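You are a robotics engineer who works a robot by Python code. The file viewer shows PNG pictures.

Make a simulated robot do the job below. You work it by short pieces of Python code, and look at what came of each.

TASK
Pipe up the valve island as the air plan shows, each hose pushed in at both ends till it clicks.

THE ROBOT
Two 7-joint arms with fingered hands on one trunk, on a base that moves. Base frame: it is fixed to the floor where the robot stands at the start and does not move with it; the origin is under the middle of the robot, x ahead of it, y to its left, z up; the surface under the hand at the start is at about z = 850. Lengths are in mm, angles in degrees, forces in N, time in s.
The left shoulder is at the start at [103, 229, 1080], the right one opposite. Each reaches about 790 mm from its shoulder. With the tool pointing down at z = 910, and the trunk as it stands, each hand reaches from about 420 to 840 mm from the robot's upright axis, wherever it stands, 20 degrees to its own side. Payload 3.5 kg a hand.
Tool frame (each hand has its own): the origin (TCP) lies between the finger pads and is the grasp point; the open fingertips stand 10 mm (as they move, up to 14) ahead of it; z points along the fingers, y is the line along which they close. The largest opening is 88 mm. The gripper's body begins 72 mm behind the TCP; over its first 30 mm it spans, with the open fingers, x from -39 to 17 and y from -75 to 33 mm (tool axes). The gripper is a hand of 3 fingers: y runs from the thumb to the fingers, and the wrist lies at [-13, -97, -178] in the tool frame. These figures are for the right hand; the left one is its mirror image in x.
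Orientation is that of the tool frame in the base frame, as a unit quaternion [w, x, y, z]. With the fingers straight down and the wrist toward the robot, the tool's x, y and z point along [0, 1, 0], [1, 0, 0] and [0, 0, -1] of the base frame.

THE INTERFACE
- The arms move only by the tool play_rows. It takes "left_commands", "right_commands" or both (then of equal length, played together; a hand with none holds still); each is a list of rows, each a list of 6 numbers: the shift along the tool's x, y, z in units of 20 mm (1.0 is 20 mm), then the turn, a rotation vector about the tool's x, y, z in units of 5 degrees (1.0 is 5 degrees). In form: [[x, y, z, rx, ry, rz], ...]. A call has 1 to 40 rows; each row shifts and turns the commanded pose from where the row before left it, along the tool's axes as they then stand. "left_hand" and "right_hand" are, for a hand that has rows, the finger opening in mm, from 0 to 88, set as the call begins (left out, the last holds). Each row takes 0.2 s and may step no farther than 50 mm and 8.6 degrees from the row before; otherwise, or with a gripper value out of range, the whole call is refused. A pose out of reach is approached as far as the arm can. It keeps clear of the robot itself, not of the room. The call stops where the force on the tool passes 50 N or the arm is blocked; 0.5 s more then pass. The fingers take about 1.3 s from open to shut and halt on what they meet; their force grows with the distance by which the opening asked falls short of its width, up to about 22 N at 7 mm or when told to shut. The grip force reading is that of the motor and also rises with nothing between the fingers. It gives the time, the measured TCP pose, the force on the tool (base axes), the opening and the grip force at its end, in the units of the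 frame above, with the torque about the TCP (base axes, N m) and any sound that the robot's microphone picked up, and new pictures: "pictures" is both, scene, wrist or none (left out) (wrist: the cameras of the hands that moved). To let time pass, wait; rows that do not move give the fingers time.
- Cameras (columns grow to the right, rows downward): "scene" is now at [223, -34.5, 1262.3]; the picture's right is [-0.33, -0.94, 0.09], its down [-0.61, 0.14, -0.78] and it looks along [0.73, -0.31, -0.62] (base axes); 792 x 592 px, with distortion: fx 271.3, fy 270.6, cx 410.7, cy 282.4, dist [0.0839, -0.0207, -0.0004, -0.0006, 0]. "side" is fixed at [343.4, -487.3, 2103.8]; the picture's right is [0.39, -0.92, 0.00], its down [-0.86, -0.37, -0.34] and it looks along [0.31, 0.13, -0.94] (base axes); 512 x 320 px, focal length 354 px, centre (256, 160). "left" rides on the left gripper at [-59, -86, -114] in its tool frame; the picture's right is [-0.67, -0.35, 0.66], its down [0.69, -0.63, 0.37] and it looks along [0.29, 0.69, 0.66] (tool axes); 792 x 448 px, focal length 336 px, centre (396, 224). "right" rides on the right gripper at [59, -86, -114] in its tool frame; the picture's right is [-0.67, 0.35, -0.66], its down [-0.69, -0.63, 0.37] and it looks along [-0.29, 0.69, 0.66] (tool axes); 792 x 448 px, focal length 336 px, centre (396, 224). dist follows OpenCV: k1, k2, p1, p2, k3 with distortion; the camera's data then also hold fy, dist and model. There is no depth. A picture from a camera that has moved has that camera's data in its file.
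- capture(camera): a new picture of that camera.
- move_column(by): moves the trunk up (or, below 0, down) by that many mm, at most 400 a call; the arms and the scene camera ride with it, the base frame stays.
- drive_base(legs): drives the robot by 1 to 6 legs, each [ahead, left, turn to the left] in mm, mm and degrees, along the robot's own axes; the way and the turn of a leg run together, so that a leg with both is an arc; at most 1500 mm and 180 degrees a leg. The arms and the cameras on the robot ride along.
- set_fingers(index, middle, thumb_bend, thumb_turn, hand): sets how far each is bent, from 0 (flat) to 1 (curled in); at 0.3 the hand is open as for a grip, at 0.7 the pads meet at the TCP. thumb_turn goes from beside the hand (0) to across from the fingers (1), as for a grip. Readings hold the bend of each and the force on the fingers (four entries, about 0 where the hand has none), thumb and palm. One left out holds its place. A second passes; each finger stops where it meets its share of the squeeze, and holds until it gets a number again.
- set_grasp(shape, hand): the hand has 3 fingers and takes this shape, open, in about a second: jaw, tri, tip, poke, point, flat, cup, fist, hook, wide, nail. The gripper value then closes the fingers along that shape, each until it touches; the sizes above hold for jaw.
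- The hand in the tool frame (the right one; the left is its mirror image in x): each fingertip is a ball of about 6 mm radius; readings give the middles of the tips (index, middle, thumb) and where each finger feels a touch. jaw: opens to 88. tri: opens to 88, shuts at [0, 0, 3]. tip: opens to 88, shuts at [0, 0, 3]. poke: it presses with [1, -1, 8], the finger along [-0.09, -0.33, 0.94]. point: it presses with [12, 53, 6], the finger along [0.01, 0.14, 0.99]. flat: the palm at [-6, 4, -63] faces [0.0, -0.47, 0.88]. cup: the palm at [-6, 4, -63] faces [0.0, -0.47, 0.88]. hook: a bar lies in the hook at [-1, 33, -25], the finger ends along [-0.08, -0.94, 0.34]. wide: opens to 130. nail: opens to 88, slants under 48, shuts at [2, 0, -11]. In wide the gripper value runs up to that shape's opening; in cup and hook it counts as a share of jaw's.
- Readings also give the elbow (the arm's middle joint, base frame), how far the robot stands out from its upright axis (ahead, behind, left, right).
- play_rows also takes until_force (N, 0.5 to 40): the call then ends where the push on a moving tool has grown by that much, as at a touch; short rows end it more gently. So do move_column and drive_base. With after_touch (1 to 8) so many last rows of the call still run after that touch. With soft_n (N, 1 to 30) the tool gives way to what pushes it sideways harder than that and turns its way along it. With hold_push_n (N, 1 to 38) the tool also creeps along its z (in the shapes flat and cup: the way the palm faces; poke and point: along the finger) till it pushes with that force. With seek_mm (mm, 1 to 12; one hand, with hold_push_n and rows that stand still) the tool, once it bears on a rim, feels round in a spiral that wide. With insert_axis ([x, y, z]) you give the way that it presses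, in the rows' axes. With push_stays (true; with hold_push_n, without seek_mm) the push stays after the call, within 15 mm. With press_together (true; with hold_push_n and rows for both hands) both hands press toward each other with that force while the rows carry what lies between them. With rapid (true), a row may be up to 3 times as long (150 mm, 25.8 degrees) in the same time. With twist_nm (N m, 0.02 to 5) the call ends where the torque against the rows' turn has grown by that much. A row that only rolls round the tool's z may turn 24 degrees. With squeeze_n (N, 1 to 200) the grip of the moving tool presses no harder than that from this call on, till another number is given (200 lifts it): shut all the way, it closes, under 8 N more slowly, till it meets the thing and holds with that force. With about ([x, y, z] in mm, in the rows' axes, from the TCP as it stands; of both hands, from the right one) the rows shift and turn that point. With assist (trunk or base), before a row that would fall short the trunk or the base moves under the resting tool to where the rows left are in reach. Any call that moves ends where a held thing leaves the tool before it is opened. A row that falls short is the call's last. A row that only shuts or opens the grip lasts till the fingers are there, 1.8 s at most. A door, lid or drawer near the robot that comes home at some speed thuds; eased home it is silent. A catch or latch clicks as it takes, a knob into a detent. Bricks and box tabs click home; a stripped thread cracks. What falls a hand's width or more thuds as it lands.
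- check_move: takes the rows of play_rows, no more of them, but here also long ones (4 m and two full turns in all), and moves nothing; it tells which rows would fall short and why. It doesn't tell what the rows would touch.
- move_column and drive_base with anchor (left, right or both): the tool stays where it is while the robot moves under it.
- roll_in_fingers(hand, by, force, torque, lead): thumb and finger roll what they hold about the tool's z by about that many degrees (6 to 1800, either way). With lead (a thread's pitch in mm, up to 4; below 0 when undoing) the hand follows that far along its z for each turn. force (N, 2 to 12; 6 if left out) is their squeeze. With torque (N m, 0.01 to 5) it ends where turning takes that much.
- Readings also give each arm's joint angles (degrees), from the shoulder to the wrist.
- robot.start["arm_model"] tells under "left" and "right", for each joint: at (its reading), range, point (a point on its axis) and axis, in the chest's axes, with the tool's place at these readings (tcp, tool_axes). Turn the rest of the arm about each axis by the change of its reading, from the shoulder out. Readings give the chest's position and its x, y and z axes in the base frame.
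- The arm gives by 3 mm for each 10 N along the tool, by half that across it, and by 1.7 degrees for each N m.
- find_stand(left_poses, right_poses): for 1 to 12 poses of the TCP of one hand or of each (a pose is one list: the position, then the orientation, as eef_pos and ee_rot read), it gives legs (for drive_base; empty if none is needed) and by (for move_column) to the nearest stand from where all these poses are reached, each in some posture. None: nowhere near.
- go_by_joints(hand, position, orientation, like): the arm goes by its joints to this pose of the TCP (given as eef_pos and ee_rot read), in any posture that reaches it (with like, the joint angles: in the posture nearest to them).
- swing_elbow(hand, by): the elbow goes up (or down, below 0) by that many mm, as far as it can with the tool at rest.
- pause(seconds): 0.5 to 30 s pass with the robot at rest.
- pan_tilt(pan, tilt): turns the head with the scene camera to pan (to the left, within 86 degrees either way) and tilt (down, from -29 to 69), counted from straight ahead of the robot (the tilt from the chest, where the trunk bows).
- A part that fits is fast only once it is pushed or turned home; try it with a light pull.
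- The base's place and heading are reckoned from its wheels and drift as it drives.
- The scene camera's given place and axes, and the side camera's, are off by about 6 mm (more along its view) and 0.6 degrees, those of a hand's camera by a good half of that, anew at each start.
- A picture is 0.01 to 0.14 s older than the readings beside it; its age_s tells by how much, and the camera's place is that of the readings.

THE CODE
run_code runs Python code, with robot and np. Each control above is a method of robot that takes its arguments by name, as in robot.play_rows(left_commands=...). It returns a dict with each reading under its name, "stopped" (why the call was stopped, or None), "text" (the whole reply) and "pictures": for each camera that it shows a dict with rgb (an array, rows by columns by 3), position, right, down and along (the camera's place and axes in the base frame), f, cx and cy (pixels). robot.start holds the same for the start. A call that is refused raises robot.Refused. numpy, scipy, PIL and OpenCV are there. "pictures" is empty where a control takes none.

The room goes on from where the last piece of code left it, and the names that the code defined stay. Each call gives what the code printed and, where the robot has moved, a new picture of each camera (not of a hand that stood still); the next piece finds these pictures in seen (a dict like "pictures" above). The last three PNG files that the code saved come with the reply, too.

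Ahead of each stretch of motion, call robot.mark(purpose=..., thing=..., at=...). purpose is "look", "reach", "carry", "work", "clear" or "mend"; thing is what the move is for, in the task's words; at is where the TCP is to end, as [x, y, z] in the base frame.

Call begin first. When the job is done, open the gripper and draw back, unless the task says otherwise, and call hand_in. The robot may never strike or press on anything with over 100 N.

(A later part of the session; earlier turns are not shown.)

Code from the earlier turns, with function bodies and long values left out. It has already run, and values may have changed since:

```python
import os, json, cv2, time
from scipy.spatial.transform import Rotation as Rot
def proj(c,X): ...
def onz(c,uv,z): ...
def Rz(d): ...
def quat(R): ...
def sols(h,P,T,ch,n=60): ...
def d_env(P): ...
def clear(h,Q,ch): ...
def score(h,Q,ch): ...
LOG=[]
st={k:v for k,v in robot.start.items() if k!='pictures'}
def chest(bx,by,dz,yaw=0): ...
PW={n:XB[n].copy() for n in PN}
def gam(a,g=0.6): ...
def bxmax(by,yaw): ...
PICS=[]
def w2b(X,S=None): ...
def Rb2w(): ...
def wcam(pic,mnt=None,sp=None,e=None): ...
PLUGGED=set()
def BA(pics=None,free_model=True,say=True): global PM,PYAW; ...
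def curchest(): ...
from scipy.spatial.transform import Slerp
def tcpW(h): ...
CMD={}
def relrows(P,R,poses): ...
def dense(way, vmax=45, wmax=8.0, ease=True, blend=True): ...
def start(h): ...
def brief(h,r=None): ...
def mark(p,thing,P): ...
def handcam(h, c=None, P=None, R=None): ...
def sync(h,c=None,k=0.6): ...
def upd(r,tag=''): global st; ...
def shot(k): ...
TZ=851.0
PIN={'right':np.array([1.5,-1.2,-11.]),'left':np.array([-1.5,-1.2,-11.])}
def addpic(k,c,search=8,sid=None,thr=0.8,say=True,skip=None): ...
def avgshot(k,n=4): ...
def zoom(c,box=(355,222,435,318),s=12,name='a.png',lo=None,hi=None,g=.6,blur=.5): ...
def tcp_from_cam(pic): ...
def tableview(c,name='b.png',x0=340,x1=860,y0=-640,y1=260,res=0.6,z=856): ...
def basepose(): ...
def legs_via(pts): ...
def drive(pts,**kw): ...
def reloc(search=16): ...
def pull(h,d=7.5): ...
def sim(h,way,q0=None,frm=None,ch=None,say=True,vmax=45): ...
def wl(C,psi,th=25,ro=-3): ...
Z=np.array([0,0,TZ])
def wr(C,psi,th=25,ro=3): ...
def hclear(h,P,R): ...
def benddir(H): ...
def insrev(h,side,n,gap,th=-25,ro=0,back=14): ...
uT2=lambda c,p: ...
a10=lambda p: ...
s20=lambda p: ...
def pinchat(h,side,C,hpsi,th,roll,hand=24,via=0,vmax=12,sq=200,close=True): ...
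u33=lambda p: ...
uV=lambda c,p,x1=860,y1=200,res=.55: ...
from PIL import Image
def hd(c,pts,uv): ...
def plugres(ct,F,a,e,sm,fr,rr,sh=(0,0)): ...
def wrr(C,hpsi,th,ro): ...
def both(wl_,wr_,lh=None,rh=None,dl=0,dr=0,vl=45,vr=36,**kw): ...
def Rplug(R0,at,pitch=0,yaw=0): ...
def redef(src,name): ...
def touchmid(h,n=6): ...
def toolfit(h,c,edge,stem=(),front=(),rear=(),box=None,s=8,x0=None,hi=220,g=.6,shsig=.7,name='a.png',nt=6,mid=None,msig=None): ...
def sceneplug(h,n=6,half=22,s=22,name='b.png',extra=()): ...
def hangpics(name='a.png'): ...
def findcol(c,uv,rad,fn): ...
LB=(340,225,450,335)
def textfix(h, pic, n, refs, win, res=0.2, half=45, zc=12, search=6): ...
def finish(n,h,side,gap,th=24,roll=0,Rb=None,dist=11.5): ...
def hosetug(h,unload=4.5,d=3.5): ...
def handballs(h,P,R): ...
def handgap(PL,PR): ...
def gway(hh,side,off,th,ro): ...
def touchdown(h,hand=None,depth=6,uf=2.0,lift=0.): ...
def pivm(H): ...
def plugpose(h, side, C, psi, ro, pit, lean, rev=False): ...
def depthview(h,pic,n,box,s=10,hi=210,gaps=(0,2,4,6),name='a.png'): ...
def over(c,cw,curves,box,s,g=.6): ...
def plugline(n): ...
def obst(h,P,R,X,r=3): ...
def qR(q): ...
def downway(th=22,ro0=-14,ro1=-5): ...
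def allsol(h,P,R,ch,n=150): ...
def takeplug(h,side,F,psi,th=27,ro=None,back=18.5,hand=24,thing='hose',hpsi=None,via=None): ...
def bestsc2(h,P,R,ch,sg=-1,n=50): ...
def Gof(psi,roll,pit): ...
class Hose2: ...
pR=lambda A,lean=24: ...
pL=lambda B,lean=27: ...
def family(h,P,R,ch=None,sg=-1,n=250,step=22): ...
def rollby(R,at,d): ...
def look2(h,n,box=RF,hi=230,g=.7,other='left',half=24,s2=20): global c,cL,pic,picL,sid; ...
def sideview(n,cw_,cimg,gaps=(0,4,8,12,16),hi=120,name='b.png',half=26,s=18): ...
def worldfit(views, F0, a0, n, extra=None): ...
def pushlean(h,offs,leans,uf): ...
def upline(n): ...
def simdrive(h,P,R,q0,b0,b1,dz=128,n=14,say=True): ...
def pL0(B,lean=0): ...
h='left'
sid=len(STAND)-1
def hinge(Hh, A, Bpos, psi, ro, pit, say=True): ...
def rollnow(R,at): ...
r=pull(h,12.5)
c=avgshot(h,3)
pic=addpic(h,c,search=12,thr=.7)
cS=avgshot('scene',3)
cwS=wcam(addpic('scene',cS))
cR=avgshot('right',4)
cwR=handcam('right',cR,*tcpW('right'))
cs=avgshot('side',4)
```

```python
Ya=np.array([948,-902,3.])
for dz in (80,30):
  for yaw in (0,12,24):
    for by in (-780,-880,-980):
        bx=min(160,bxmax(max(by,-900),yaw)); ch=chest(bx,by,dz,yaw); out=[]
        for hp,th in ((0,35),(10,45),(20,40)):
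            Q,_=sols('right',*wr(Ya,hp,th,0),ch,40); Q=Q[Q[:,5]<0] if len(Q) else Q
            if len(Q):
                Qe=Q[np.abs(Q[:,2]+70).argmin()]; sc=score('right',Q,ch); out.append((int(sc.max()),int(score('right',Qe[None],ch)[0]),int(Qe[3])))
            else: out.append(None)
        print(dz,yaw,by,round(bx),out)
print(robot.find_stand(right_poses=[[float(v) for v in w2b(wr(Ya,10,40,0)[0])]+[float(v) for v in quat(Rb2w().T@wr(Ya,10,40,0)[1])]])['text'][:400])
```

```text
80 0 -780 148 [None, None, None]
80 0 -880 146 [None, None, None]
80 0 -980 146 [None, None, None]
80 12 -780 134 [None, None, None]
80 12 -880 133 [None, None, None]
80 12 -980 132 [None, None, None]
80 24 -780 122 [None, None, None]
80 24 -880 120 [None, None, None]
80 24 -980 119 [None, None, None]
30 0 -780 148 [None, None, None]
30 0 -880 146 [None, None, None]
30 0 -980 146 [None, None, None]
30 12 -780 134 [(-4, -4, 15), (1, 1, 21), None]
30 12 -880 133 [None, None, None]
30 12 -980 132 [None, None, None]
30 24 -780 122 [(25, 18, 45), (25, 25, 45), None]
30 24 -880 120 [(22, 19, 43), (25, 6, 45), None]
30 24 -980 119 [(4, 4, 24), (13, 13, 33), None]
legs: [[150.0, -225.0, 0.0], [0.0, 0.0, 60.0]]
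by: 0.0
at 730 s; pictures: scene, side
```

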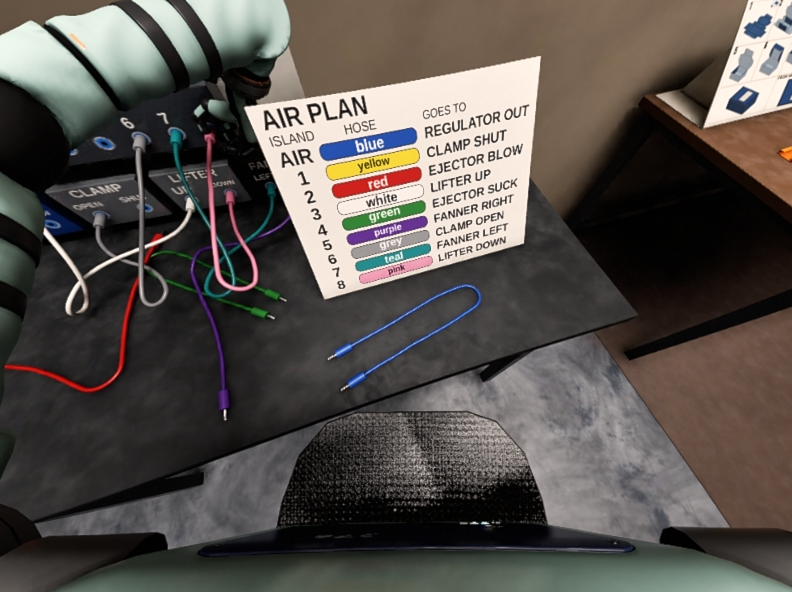

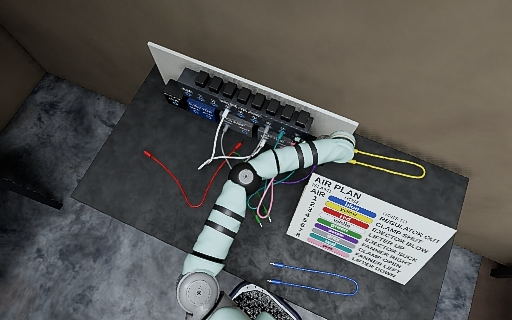

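```python
import time, inspect
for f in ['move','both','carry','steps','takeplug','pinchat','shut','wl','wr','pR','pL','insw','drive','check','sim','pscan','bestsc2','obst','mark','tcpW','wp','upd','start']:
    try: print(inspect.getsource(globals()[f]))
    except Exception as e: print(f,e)
```

```text
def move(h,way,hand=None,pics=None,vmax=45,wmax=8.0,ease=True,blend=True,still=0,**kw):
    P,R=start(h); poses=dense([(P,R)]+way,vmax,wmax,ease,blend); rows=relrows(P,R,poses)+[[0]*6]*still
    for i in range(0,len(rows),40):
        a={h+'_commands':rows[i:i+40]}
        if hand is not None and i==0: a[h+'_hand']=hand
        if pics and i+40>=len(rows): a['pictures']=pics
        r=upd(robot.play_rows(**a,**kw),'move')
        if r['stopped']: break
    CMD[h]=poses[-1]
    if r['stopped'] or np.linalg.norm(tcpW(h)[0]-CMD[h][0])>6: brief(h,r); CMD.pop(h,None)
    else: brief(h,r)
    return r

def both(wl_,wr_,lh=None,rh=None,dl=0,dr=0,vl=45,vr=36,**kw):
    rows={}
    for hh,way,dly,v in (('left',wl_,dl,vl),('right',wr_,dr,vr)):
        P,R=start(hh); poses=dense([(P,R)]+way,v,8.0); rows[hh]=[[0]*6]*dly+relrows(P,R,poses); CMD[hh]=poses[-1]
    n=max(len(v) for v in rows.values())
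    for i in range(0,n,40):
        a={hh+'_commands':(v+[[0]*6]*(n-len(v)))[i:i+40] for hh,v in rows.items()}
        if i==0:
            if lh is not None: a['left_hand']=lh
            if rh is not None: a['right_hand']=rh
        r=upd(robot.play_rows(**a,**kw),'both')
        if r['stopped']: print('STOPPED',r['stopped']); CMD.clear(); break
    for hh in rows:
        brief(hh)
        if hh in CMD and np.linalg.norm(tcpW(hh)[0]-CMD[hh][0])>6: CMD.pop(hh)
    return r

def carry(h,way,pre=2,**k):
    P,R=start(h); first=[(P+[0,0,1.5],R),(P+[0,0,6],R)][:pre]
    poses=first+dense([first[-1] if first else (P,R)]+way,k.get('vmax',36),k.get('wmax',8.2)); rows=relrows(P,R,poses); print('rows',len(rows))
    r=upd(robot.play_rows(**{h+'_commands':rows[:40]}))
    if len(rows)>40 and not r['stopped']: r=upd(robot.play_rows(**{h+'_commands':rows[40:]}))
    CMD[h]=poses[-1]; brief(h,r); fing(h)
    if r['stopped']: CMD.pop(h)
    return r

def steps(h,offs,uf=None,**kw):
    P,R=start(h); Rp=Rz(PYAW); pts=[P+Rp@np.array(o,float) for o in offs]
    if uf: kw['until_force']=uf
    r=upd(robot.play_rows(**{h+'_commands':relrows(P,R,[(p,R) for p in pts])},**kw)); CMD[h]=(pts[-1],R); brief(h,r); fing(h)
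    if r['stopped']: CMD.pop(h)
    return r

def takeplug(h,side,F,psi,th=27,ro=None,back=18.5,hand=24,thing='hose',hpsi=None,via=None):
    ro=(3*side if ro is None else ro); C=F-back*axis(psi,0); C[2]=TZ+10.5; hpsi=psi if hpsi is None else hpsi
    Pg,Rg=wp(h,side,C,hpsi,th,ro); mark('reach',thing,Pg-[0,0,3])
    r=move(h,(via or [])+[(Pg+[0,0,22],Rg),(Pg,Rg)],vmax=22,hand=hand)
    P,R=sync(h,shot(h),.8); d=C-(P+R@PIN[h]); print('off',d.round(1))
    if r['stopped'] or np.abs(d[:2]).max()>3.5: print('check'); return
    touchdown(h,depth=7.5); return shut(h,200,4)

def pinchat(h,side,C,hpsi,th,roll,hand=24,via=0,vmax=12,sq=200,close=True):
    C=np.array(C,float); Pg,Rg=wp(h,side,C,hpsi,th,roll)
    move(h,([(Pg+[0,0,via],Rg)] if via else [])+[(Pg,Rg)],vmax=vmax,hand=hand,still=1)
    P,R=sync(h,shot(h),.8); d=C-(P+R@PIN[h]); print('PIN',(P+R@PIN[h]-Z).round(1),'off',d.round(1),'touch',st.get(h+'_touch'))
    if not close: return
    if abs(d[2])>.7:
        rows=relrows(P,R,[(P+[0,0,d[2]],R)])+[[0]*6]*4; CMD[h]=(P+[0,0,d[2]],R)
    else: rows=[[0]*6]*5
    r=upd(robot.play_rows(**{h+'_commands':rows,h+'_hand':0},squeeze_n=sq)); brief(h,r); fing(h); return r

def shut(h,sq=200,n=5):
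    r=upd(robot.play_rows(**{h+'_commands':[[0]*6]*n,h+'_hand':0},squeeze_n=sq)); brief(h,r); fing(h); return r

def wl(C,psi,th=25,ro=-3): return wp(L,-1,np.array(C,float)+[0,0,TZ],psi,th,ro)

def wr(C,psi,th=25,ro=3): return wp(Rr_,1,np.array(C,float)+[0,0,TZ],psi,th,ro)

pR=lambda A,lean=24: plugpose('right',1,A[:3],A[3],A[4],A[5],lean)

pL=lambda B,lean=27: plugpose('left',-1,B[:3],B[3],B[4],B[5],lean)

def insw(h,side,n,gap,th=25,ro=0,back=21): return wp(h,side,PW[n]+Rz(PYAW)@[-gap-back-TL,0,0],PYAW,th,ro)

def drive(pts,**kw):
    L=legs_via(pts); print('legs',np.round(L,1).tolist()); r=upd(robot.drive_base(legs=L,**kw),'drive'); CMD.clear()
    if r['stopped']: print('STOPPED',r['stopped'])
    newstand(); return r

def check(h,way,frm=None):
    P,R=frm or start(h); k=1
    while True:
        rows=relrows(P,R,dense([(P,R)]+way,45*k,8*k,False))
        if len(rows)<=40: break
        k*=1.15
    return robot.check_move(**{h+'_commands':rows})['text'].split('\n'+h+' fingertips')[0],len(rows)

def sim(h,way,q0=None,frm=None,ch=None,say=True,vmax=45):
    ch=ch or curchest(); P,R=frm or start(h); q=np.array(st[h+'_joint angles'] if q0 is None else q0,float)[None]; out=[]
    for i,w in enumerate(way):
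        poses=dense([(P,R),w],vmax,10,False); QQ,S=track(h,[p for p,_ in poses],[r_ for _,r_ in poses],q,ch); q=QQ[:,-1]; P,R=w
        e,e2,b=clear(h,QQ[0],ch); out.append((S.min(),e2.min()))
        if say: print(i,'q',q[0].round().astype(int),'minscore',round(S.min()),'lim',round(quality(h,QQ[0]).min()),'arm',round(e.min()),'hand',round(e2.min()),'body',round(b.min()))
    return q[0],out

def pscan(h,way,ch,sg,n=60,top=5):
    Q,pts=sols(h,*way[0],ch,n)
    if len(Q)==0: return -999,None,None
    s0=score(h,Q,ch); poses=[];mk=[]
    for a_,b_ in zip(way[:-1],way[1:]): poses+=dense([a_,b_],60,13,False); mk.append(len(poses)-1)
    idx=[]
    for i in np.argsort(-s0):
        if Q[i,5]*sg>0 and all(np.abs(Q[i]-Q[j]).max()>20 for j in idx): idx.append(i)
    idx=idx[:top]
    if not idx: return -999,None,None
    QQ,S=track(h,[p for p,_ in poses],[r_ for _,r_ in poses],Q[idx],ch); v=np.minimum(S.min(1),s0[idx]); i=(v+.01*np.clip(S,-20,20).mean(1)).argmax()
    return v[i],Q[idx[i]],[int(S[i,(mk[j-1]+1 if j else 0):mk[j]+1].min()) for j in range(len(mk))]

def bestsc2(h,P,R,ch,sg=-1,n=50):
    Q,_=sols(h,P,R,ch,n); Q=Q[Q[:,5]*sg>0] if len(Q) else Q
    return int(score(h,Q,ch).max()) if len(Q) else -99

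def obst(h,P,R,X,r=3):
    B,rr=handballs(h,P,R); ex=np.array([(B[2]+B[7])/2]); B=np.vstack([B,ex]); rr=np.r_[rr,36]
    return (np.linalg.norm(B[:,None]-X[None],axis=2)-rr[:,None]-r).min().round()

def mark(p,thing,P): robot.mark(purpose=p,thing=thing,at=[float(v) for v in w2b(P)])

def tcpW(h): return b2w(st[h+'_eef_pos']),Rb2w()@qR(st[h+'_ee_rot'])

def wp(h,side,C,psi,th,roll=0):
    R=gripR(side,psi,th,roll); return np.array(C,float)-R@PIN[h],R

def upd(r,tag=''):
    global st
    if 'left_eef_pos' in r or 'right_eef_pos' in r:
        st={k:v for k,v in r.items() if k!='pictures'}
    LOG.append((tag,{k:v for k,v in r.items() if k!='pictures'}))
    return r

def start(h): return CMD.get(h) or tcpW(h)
at 730 s; pictures: none, as the robot has not moved
```

```python
from PIL import Image
s=shot('scene'); Image.fromarray(s['rgb']).resize((1584,1184),Image.LANCZOS).save('a.png')
sd=shot('side'); Image.fromarray(sd['rgb']).resize((1536,960),Image.LANCZOS).save('b.png')
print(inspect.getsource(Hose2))
```

```text
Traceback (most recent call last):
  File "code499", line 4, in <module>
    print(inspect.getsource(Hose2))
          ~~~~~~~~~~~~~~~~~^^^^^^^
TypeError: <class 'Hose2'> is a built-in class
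at 730 s; pictures: a.png, b.png
```

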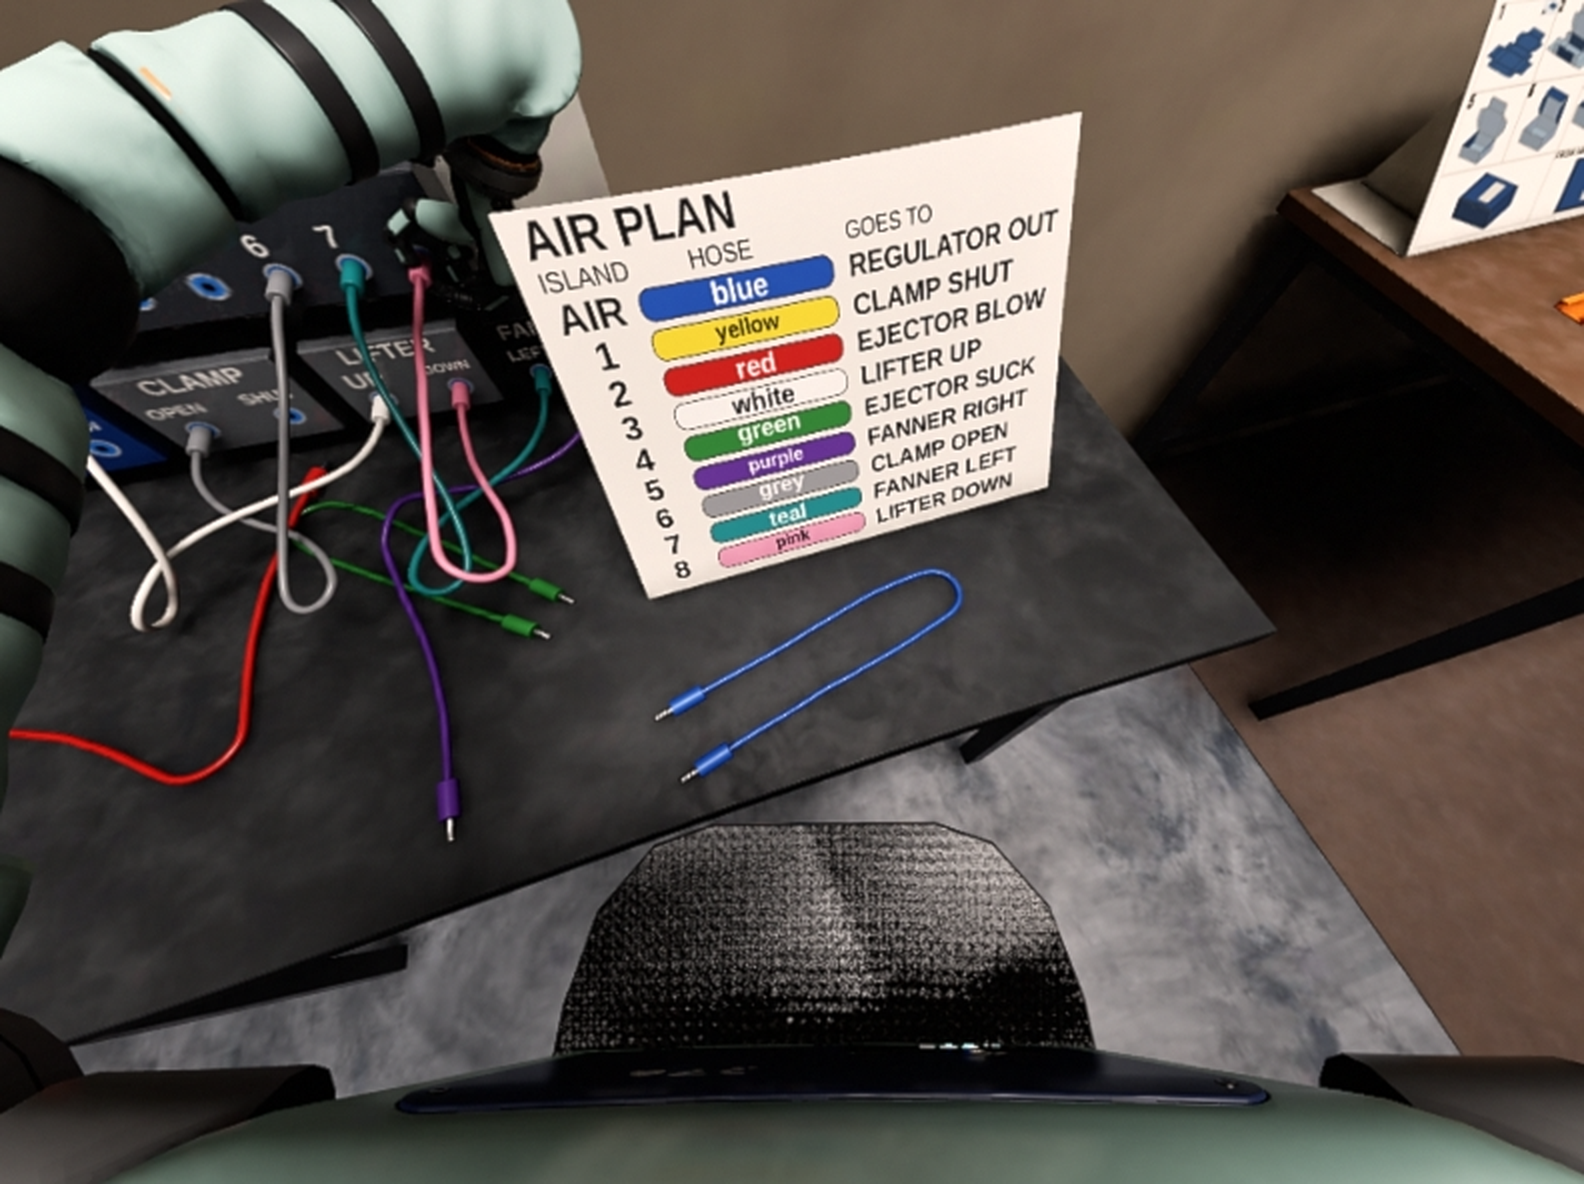

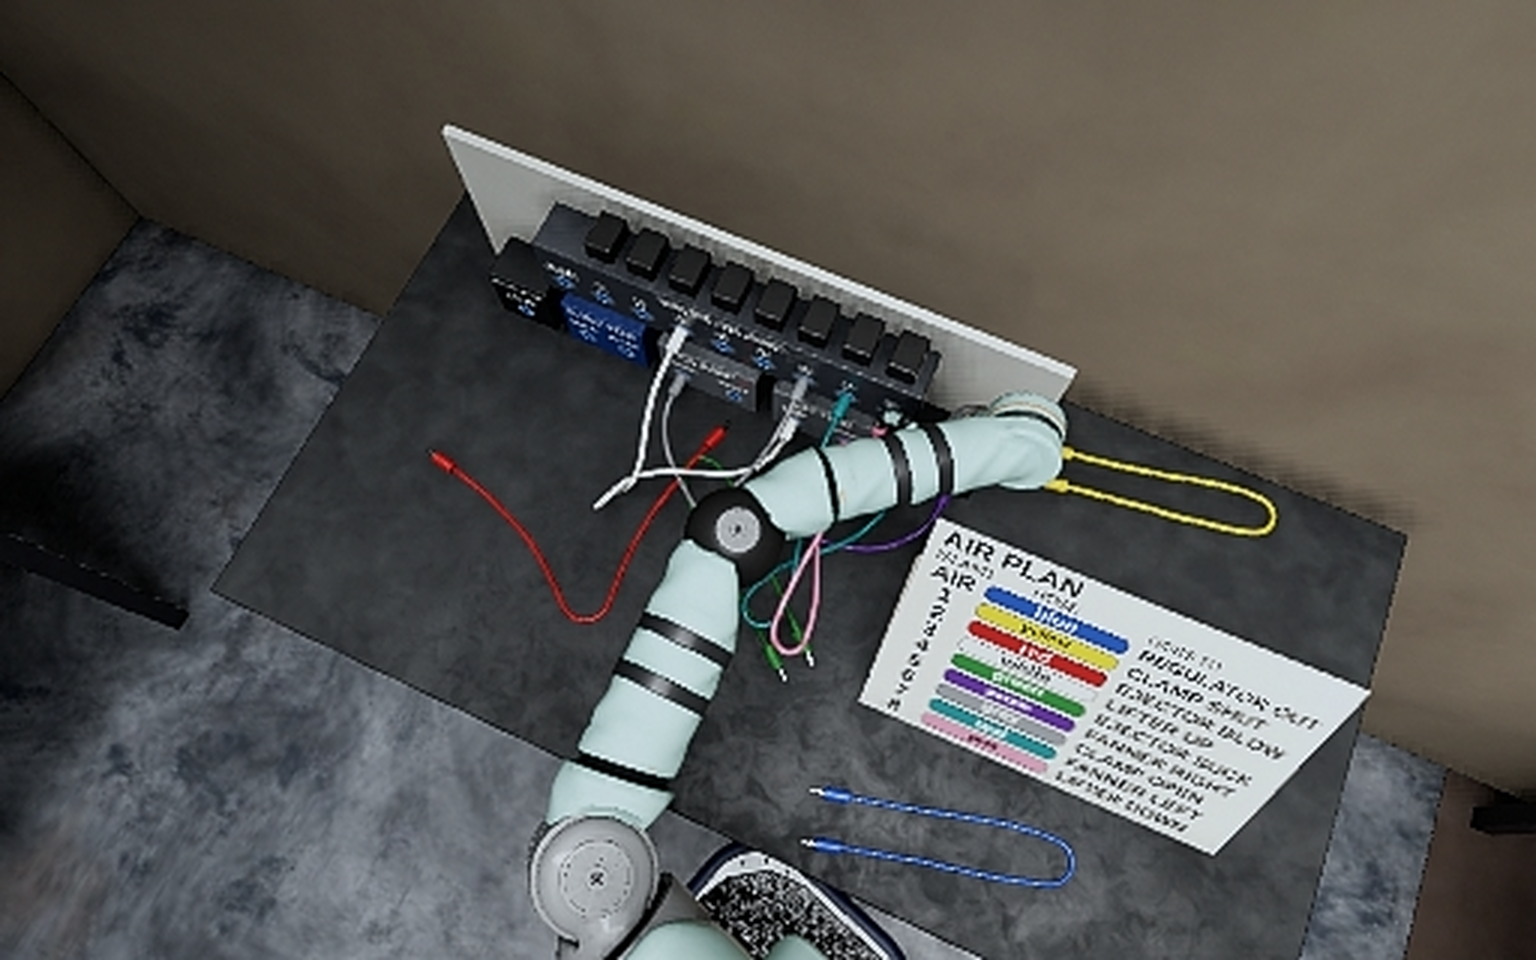

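```python
prev={}
for i,(tag,r) in enumerate(LOG):
    for hh in ('left','right'):
        ff=r.get(hh+'_finger forces'); w=r.get(hh+'_gripper_width')
        if ff is None or w is None: continue
        on=ff[0]>3 and ff[4]>3 and w<4
        if on and not prev.get(hh):
            R_=qR(r[hh+'_ee_rot']); p=np.array(r[hh+'_eef_pos'])+R_@PIN[hh]
            print(i,hh,'t',r['t'],'PIN',(p-Z).round(),'w',w,'ff',ff[0],ff[4],'tilt',round(np.degrees(np.arccos(-R_[2,2]))),r.get(hh+'_shape'),r.get(hh+'_touch'))
        prev[hh]=on
import itertools
t0=time.time(); res=[]
for (bx_,by_,yaw),dz in itertools.product([(134,-545,-18),(140,-620,-24),(140,-700,-24),(150,-560,0),(140,-500,-24)],(0,40,80)):
    ch=chest(min(bx_,bxmax(by_,yaw)),by_,dz,yaw)
    for th,ro in itertools.product((-40,-25,-10),(-3,10,20)):
        P,R=wl((890,-656,7),98,th,ro); hc=hclear('left',P,R).min()
        if hc<5: continue
        Q,_=sols('left',P,R,ch,25)
        if len(Q):
            s_=score('left',Q,ch); res.append((round(s_.max()),hc,bx_,by_,yaw,dz,th,ro,Q[s_.argmax()].round().tolist()))
res.sort(reverse=True)
for r_ in res[:12]: print(r_)
print(time.time()-t0)
```

```text
241 left t 524.6 PIN [ 744. -439.   20.] w 3.7 ff 9.7 9.0 tilt 27 nail [[-2.1, 3.5, -11.1], None, [-1.4, -8.8, -11.5]]
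(26, np.float64(12.0), 140, -500, -24, 0, -25, -3, [100.0, 47.0, -91.0, 68.0, 71.0, -55.0, 118.0])
(21, np.float64(12.0), 140, -620, -24, 0, -25, -3, [86.0, 66.0, -76.0, 84.0, -143.0, 56.0, -99.0])
(20, np.float64(12.0), 140, -500, -24, 40, -25, -3, [78.0, 36.0, -57.0, 57.0, 55.0, -63.0, 103.0])
(18, np.float64(16.0), 140, -620, -24, 0, -10, 10, [83.0, 54.0, -57.0, 67.0, -145.0, 87.0, -138.0])
(17, np.float64(29.0), 140, -500, -24, 0, -10, -3, [87.0, 35.0, -55.0, 57.0, 62.0, -86.0, 102.0])
(17, np.float64(12.0), 140, -700, -24, 0, -25, -3, [64.0, 72.0, -47.0, 88.0, -144.0, 60.0, -116.0])
(16, np.float64(12.0), 140, -620, -24, 40, -25, -3, [77.0, 59.0, -72.0, 76.0, 61.0, -52.0, 107.0])
(15, np.float64(12.0), 134, -545, -18, 0, -25, -3, [104.0, 44.0, -97.0, 67.0, 73.0, -49.0, 115.0])
(12, np.float64(29.0), 134, -545, -18, 0, -10, -3, [96.0, 36.0, -75.0, 58.0, -149.0, 76.0, -120.0])
(12, np.float64(16.0), 140, -500, -24, 0, -10, 10, [92.0, 31.0, -54.0, 41.0, 78.0, -87.0, 90.0])
(12, np.float64(12.0), 134, -545, -18, 40, -25, -3, [74.0, 29.0, -44.0, 57.0, 49.0, -65.0, 93.0])
(11, np.float64(16.0), 140, -700, -24, 0, -10, 10, [66.0, 56.0, -29.0, 73.0, 80.0, -98.0, 86.0])
3.3314754962921143
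at 730 s; pictures: none, as the robot has not moved
```

```python
h='left'
P,R=start(h); print(P.round(1),R.round(2),hclear(h,P,R))
for d in (16,22,30):
    P1=P-d*R[:,2]; print(d,hclear(h,P1,R),[hclear(h,P1+[dx,0,dz],R).min() for dx,dz in ((0,30),(0,60),(-20,80),(-60,110))])
prev={}
for i,(tag,r) in enumerate(LOG):
    for hh in ('left','right'):
        ff=r.get(hh+'_finger forces'); w=r.get(hh+'_gripper_width'); t=r.get(hh+'_touch')
        if ff is None or w is None: continue
        on=bool(ff[0]>2 and ff[4]>2 and t and t[0] and t[2] and np.linalg.norm(np.array(t[0])-t[2])<9.5)
        if on and not prev.get(hh):
            R_=qR(r[hh+'_ee_rot']); p=np.array(r[hh+'_eef_pos'])+R_@PIN[hh]
            print(i,hh,'t',r['t'],'PIN',(p-Z).round(),'w',w,'ff',ff[0],ff[4],'tilt',round(np.degrees(np.arccos(-R_[2,2]))),r.get(hh+'_shape'),t)
        prev[hh]=on
t0=time.time(); res=[]
for by_,yaw,dz in itertools.product((-700,-780,-860),(18,24,30,36),(0,30,60)):
    bx_=bxmax(by_,yaw); ch=chest(bx_,by_,dz,yaw)
    for psi,th in itertools.product((0,12),(25,35,45)):
        P,R=wr((946,-902,4),psi,th,0)
        Q,_=sols('right',P,R,ch,20); Q=Q[Q[:,5]<0]
        if len(Q):
            s_=score('right',Q,ch); res.append((round(s_.max()),round(bx_),by_,yaw,dz,psi,th,Q[s_.argmax()].round().astype(int).tolist()))
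res.sort(reverse=True)
for th in (25,35,45):
    for r_ in [r_ for r_ in res if r_[6]==th][:8]: print(r_)
print(time.time()-t0)
```

```text
[ 806.1 -416.1 1023.8] [[ 0.97 -0.03  0.23]
 [-0.23 -0.27  0.94]
 [ 0.03 -0.96 -0.27]] [21. 42. 32. 31. 26. 18. 11. 51.]
16 [15. 39. 48. 45. 40. 28. 16. 50.] [np.float64(20.0), np.float64(28.0), np.float64(46.0), np.float64(25.0)]
22 [15. 38. 54. 51. 46. 33. 19. 50.] [np.float64(24.0), np.float64(33.0), np.float64(50.0), np.float64(25.0)]
30 [15. 37. 58. 58. 53. 40. 24. 50.] [np.float64(29.0), np.float64(40.0), np.float64(49.0), np.float64(25.0)]
(34, 114, -860, 36, 0, 0, 25, [61, 75, -40, 54, 128, -64, -64])
(28, 116, -860, 30, 0, 0, 25, [71, 66, -45, 48, 125, -66, -64])
(27, 114, -860, 36, 30, 0, 25, [53, 56, -1, 47, 99, -81, -62])
(24, 115, -780, 36, 30, 0, 25, [50, 71, -25, 44, 129, -72, -75])
(22, 115, -780, 36, 0, 0, 25, [49, 58, 20, 51, 98, -98, -60])
(21, 114, -860, 36, 0, 12, 25, [61, 64, -15, 41, 121, -88, -72])
(19, 122, -780, 24, 0, 0, 25, [69, 54, -15, 39, 108, -84, -67])
(19, 120, -860, 24, 0, 0, 25, [83, 57, -59, 39, 132, -64, -69])
(42, 114, -860, 36, 0, 0, 35, [54, 80, -39, 66, 122, -47, -68])
(36, 117, -780, 30, 0, 0, 35, [57, 77, -38, 59, 128, -54, -77])
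(35, 116, -860, 30, 0, 0, 35, [55, 51, 0, 60, 90, -77, -60])
(35, 114, -860, 36, 0, 12, 35, [52, 72, -23, 55, 126, -67, -81])
(34, 120, -860, 24, 0, 0, 35, [67, 54, -26, 54, 101, -64, -63])
(33, 115, -780, 36, 0, 0, 35, [40, 83, -25, 63, 131, -53, -79])
(32, 119, -700, 30, 0, 0, 35, [47, 76, -20, 52, 131, -67, -84])
(32, 117, -780, 30, 30, 0, 35, [49, 51, 10, 52, 93, -80, -73])
(53, 114, -860, 36, 0, 0, 45, [38, 68, -7, 73, 95, -51, -64])
(44, 122, -780, 24, 0, 0, 45, [53, 62, -19, 64, 104, -54, -75])
(43, 120, -860, 24, 0, 0, 45, [80, 69, -73, 65, 121, -27, -76])
(43, 116, -860, 30, 30, 0, 45, [62, 70, -54, 63, 115, -30, -78])
(41, 114, -860, 36, 60, 0, 45, [50, 73, -49, 61, 122, -26, -87])
(40, 128, -780, 18, 0, 0, 45, [66, 60, -39, 60, 110, -48, -78])
(40, 116, -860, 30, 0, 12, 45, [53, 59, -11, 60, 108, -64, -83])
(39, 127, -860, 18, 0, 0, 45, [80, 57, -63, 59, 112, -35, -72])
14.13037371635437
at 730 s; pictures: none, as the robot has not moved
```

```python
h='left'; P,R=start(h)
def relw(b,p): return np.r_[(np.array([b[0],b[1],0])+Rz(b[2])@np.array([p[0],p[1],0.]))[:2],p[2]]
b0=basepose(); print(b0)
P1=P-[3,0,0]-20*R[:,2]
pk=relw(b0,(470,290,350)); print(pk)
Pk=wl(pk,b0[2],25,0)
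Rm=Slerp([0,1],Rot.from_matrix([R,Pk[1]]))(.15).as_matrix()
wayL=[(P1,R),(P1+[-22,5,75],Rm),Pk]
qL_,_=sim('left',wayL)
for a_,b_ in zip([(P,R)]+wayL[:-1],wayL): print([int(hclear('left',*p_).min()) for p_ in dense([a_,b_],20,8,False)])
b1=(113,-850,35)
PRn,RRn=start('right'); print('right now',(PRn+RRn@PIN['right']-Z).round(),RRn.round(2))
# pose the right hand should have after the drive and the lowering
def carrych(P,R,c0,c1): return c1[0]+c1[1]@c0[1].T@(P-c0[0]),c1[1]@c0[1].T@R
ch0=curchest(); ch1=chest(*b1[:2],80,b1[2]); ch2=chest(*b1[:2],15,b1[2])
Pa,Ra=carrych(PRn,RRn,ch0,ch1); print('unmoved, after drive',(Pa-Z).round(),Ra.round(2),hclear('right',Pa,Ra))
tgt=wr((835,-1010,300),5,28,0); Pb,Rb=carrych(*tgt,ch1,ch0); print('pre-drive pose',(Pb-Z).round())
qR_,_=sim('right',[(Pb,Rb)])
q2,_=sim('right',[(tgt[0]-[0,0,65],tgt[1])],q0=qR_,frm=(tgt[0]-[0,0,64],tgt[1]),ch=ch2)
wayR=[wr((905,-925,110),3,28,0),wr((946,-902,25),0,28,0),wr((946,-902,4),0,28,0)]
q3,_=sim('right',wayR,q0=q2,frm=(tgt[0]-[0,0,65],tgt[1]),ch=ch2)
print([hclear('right',*w).min() for w in wayR])
q4,_=sim('right',[wr((930,-915,120),0,28,0),wr((860,-960,300),0,28,0),wr((780,-980,440),-10,28,0),wr((580,-930,450),-30,28,0)],q0=q3,frm=wayR[-1],ch=ch2)
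```

```text
(np.float64(136.6559674053665), np.float64(-549.0751608230803), np.float64(-18.078918905838577))
[ 673.45 -419.25  350.  ]
0 q [ 103   42  -92   58  126 -133   -2] minscore 31 lim 31 arm 34 hand 13 body 249
1 q [ 110   54  -87   71  135 -133   -2] minscore 29 lim 29 arm 74 hand 39 body 255
2 q [  65   73   -6   99  148 -116  -13] minscore 16 lim 16 arm 140 hand 39 body 275
[15, 13]
[26, 39, 48, 45]
[39, 43, 43, 50, 61, 75, 91, 107, 124]
right now [  469. -1070.   342.] [[-0.75  0.31  0.59]
 [ 0.19  0.95 -0.26]
 [-0.64 -0.08 -0.77]]
unmoved, after drive [ 740. -890.  332.] [[-0.6  -0.57  0.56]
 [-0.49  0.82  0.31]
 [-0.63 -0.08 -0.77]] [134. 147. 134. 120. 104.  85.  96. 190.]
pre-drive pose [  444. -1224.   293.]
0 q [ 38  94  -2  72 141 -93 -46] minscore 8 lim 8 arm 340 hand 271 body 324
0 q [ 27  93  20  76 140 -99 -41] minscore 24 lim 24 arm 183 hand 113 body 332
0 q [  51   57   20   69  101 -110  -41] minscore 34 lim 34 arm 66 hand 117 body 304
1 q [ 56  47  24  54  83 -98 -58] minscore 34 lim 34 arm 41 hand 38 body 287
2 q [ 54  46  24  53  81 -95 -60] minscore 33 lim 33 arm 36 hand 17 body 285
[np.float64(124.0), np.float64(136.0), np.float64(136.0)]
0 q [  60   53   23   61   92 -112  -43] minscore 37 lim 37 arm 46 hand 55 body 290
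1 q [  69   79    5   67  126 -124  -19] minscore 38 lim 38 arm 63 hand 112 body 302
2 q [ 105   90  -22   68  142 -140    8] minscore 22 lim 22 arm 149 hand 152 body 309
3 q [ 167  100  -83  110  161 -143   65] minscore -101 lim 3 arm 212 hand 194 body 189
at 730 s; pictures: none, as the robot has not moved
```

```python
h='left'; P,R=start(h); mark('clear','pink hose',Pk[0])
poses=[(P,R),(P-[1.5,0,0],R),(P-[2.5,0,0]-8*R[:,2],R)]+dense([(P-[2.5,0,0]-8*R[:,2],R)]+wayL,36,8.0,True)
print(len(poses),[int(hclear('left',*p_).min()) for p_ in poses])
r=upd(robot.play_rows(left_commands=relrows(P,R,poses),left_hand=22,until_force=None) if False else robot.play_rows(left_commands=relrows(P,R,poses),left_hand=22),'clear'); CMD[h]=poses[-1]; brief(h,r)
cwS=reloc(); s=PICS[-1]['c']
u=proj(cwS,PW['8'])[0]; Image.fromarray(zoom(s,(int(u[0]-110),int(u[1]-30),int(u[0]+60),int(u[1]+100)),7,None,hi=220,g=.7)).save('a.png')
```

```text
16 [11, 13, 15, 17, 38, 47, 43, 49, 53, 63, 75, 88, 101, 113, 120, 124]
left t=735.4 P=[ 678.8 -421.2 1191.6] F=[-0.1 -0.4 -0.9] M=[-0.01  0.03 -0.04] w=22.7 g=0.0 q=[ 78  91 -34  99 153 -93 -34] el=[ 471. -127. 1219.] err=[ 0.   1.1 -0.1] 0.2deg
   left joints allow a turn about the tool's z of : [20.0, -140.0]
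scene 3 ports; offset [-0.  -0.7 -0. ] spread [0.  0.4 0. ] ncc 0.92 {'4': ([-0.7, -0.0], 0.92, 1.0), '5': ([-0.8, -0.0], 0.92, 1.0), 'SUCK': ([-0.4, -0.0], 0.96, 1.0)}
rms 0.22 panel [ 827.05   -1.04 1027.82  902.8 ] +- [0. 0. 0. 0.] pitch -49.97 stand [ 0.47  5.81 -1.18] +- [0.36 0.54 0.05]
base [ 134.1 -548.5  -18.1]
at 735 s; pictures: scene, left, side, a.png
```

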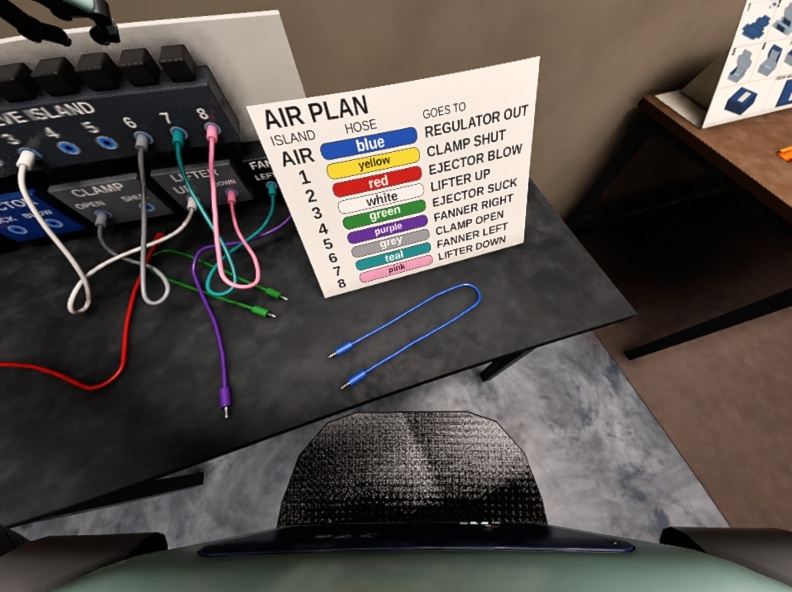

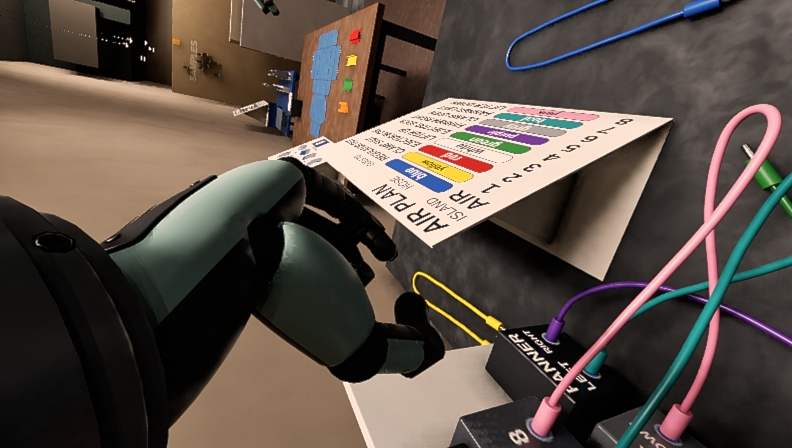

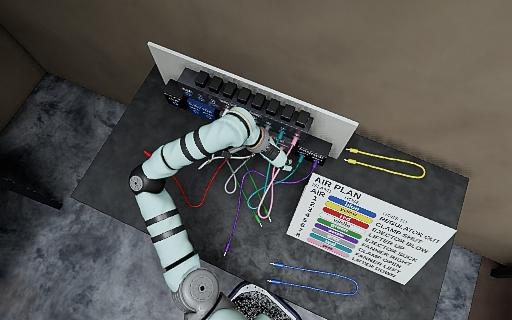

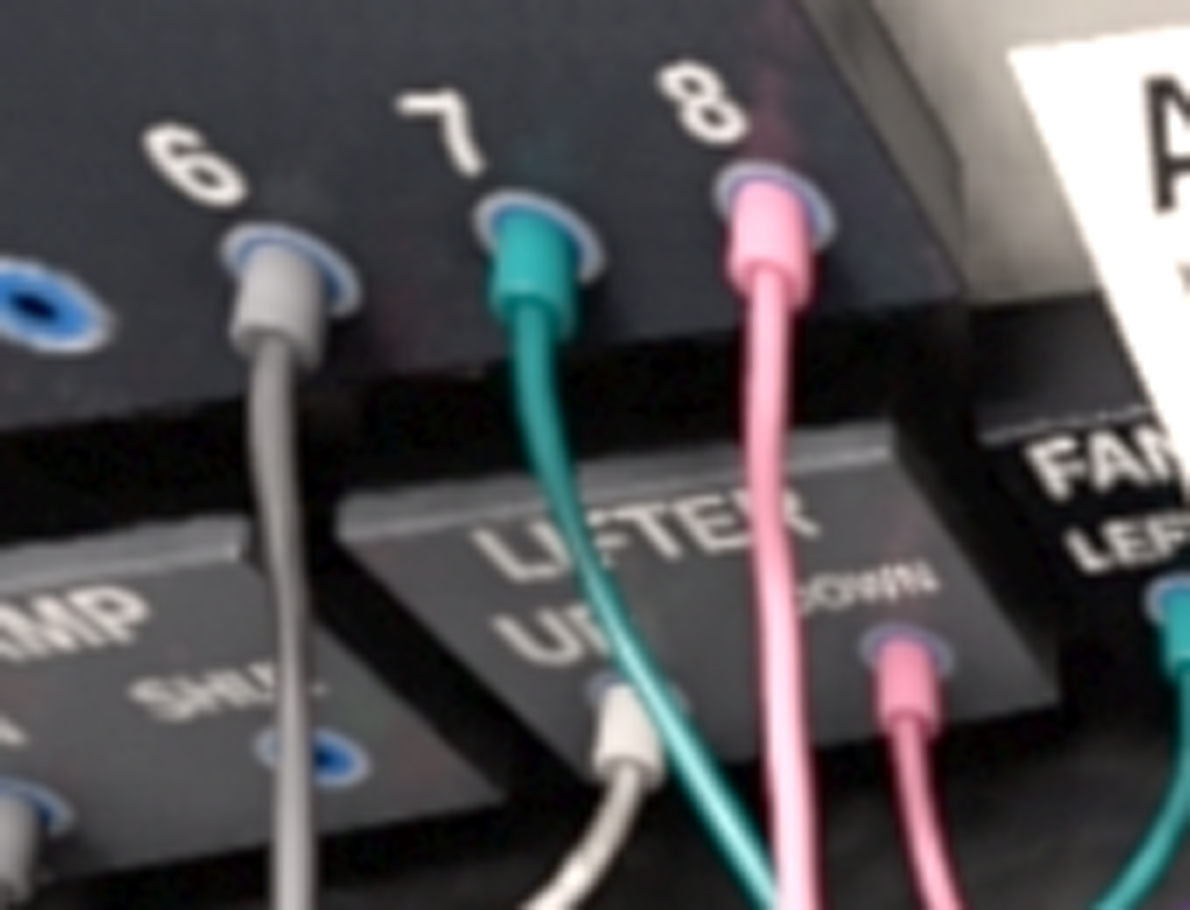

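```python
def arcpts(b0,leg,n=16):
    out=[]; 
    for t in np.linspace(0,1,n):
        th=np.radians(leg[2])*t; 
        if abs(th)<1e-6: d=np.array([leg[0]*t,leg[1]*t,0])
        else: d=Rz(np.degrees(th)/2)@np.array([leg[0]*t,leg[1]*t,0])*np.sin(th/2)/(th/2)
        d=Rz(b0[2])@d; out.append((b0[0]+d[0],b0[1]+d[1],b0[2]+leg[2]*t))
    return out
def sweep(pts):
    b=basepose(); b_=b; out=[]; cp,ca=curchest()
    for leg in legs_via(pts):
        A=arcpts(b_,leg); b_=A[-1]
        for x,y,yw in A:
            Rr=Rz(yw-b[2]); ch=(np.array([x,y,0])+Rr@(cp-[b[0],b[1],0]),Rr@ca); o=[bxmax(y,yw)+25-x]
            for hh in ('left','right'):
                e,e2,_=clear(hh,np.array(st[hh+'_joint angles'],float)[None],ch); p_=np.array([x,y,0])+Rr@(tcpW(hh)[0]-[b[0],b[1],0]); o.append(min(e[0],e2[0],d_env(p_[None])[0]))
            out.append(o)
    out=np.array(out).round().astype(int); print('base',out[:,0].tolist()); print('left',out[:,1].tolist()); print('right',out[:,2].tolist())
    return out.min(0)
m=sweep([b1]); print(m)
if m[0]>=20 and m[1:].min()>55:
    mark('reach','yellow hose',np.array([946,-902,TZ+4.]))
    r=drive([b1]); print(basepose()); brief('right')
```

```text
base [26, 38, 49, 60, 70, 79, 80, 78, 75, 72, 66, 59, 52, 44, 35, 26]
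left [119, 134, 151, 169, 188, 206, 224, 242, 260, 278, 296, 313, 330, 342, 342, 342]
right [263, 246, 229, 211, 192, 173, 154, 136, 118, 102, 89, 79, 73, 74, 78, 83]
[ 26 119  73]
legs [[-67.6, -305.9, 53.1]]
(np.float64(111.01832872034225), np.float64(-846.5844431329953), np.float64(35.13858663457701))
right t=738.4 P=[ 733.9 -886.5 1187.5] F=[-0.4 -1.2 -1.1] M=[-0.05  0.   -0.02] w=23.0 g=0.1 q=[ 57 107 -26  96 157 -79 -68] el=[  506. -1209.  1243.]
at 738 s; pictures: scene, right, left, side
```

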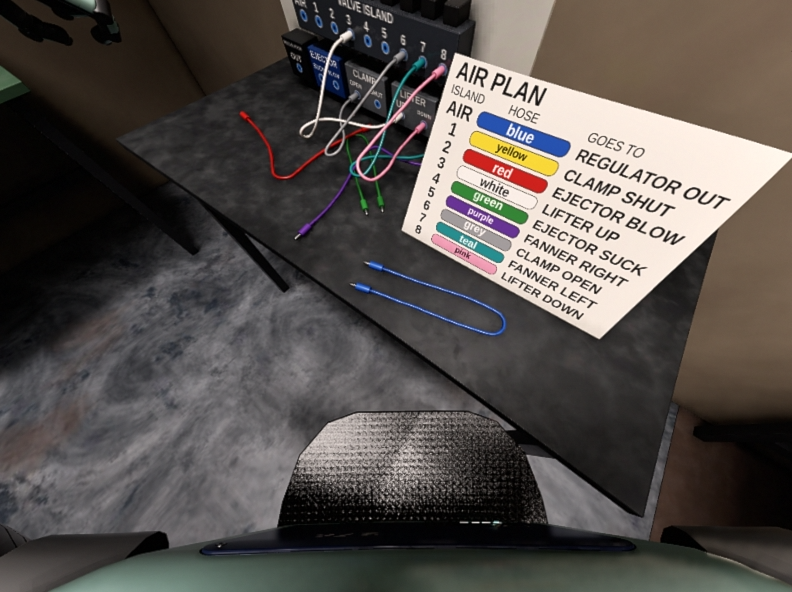

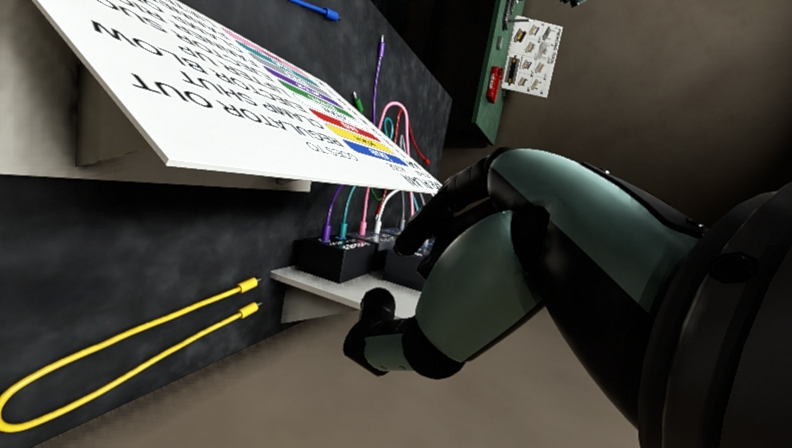

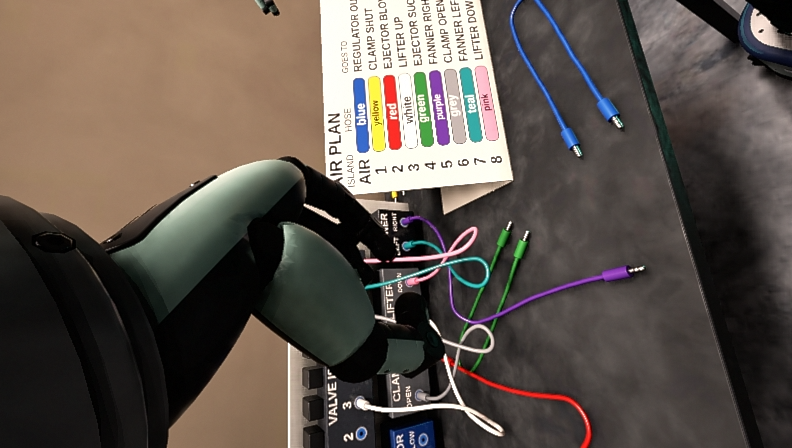

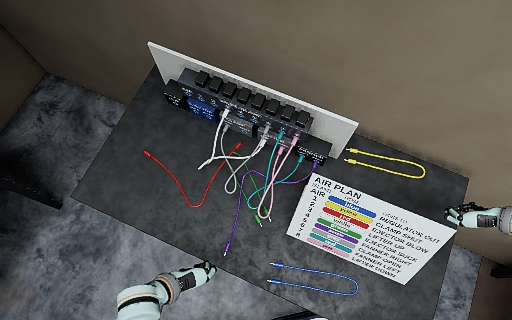

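```python
cwS=reloc(22)
h='right'; c=avgshot(h,2); cw=handcam(h,c,*sync(h,c))
tableview(cw,'a.png',740,1020,-1000,-560,res=.4,z=854)
Image.fromarray(gam(c['rgb'],.7)).resize((1584,896),Image.LANCZOS).save('b.png')
```

```text
scene 7 ports; offset [-0.1 -5.1  1.5] spread [0.  1.1 0.6] ncc 0.9 
rms 0.16 panel [ 827.05   -1.04 1027.82  902.8 ] +- [0. 0. 0. 0.] pitch -49.97 stand [-4.36  6.3  -0.94] +- [2.71 1.83 0.18]
base [ 112.3 -846.5   35.4]
at 738 s; pictures: a.png, b.png
```

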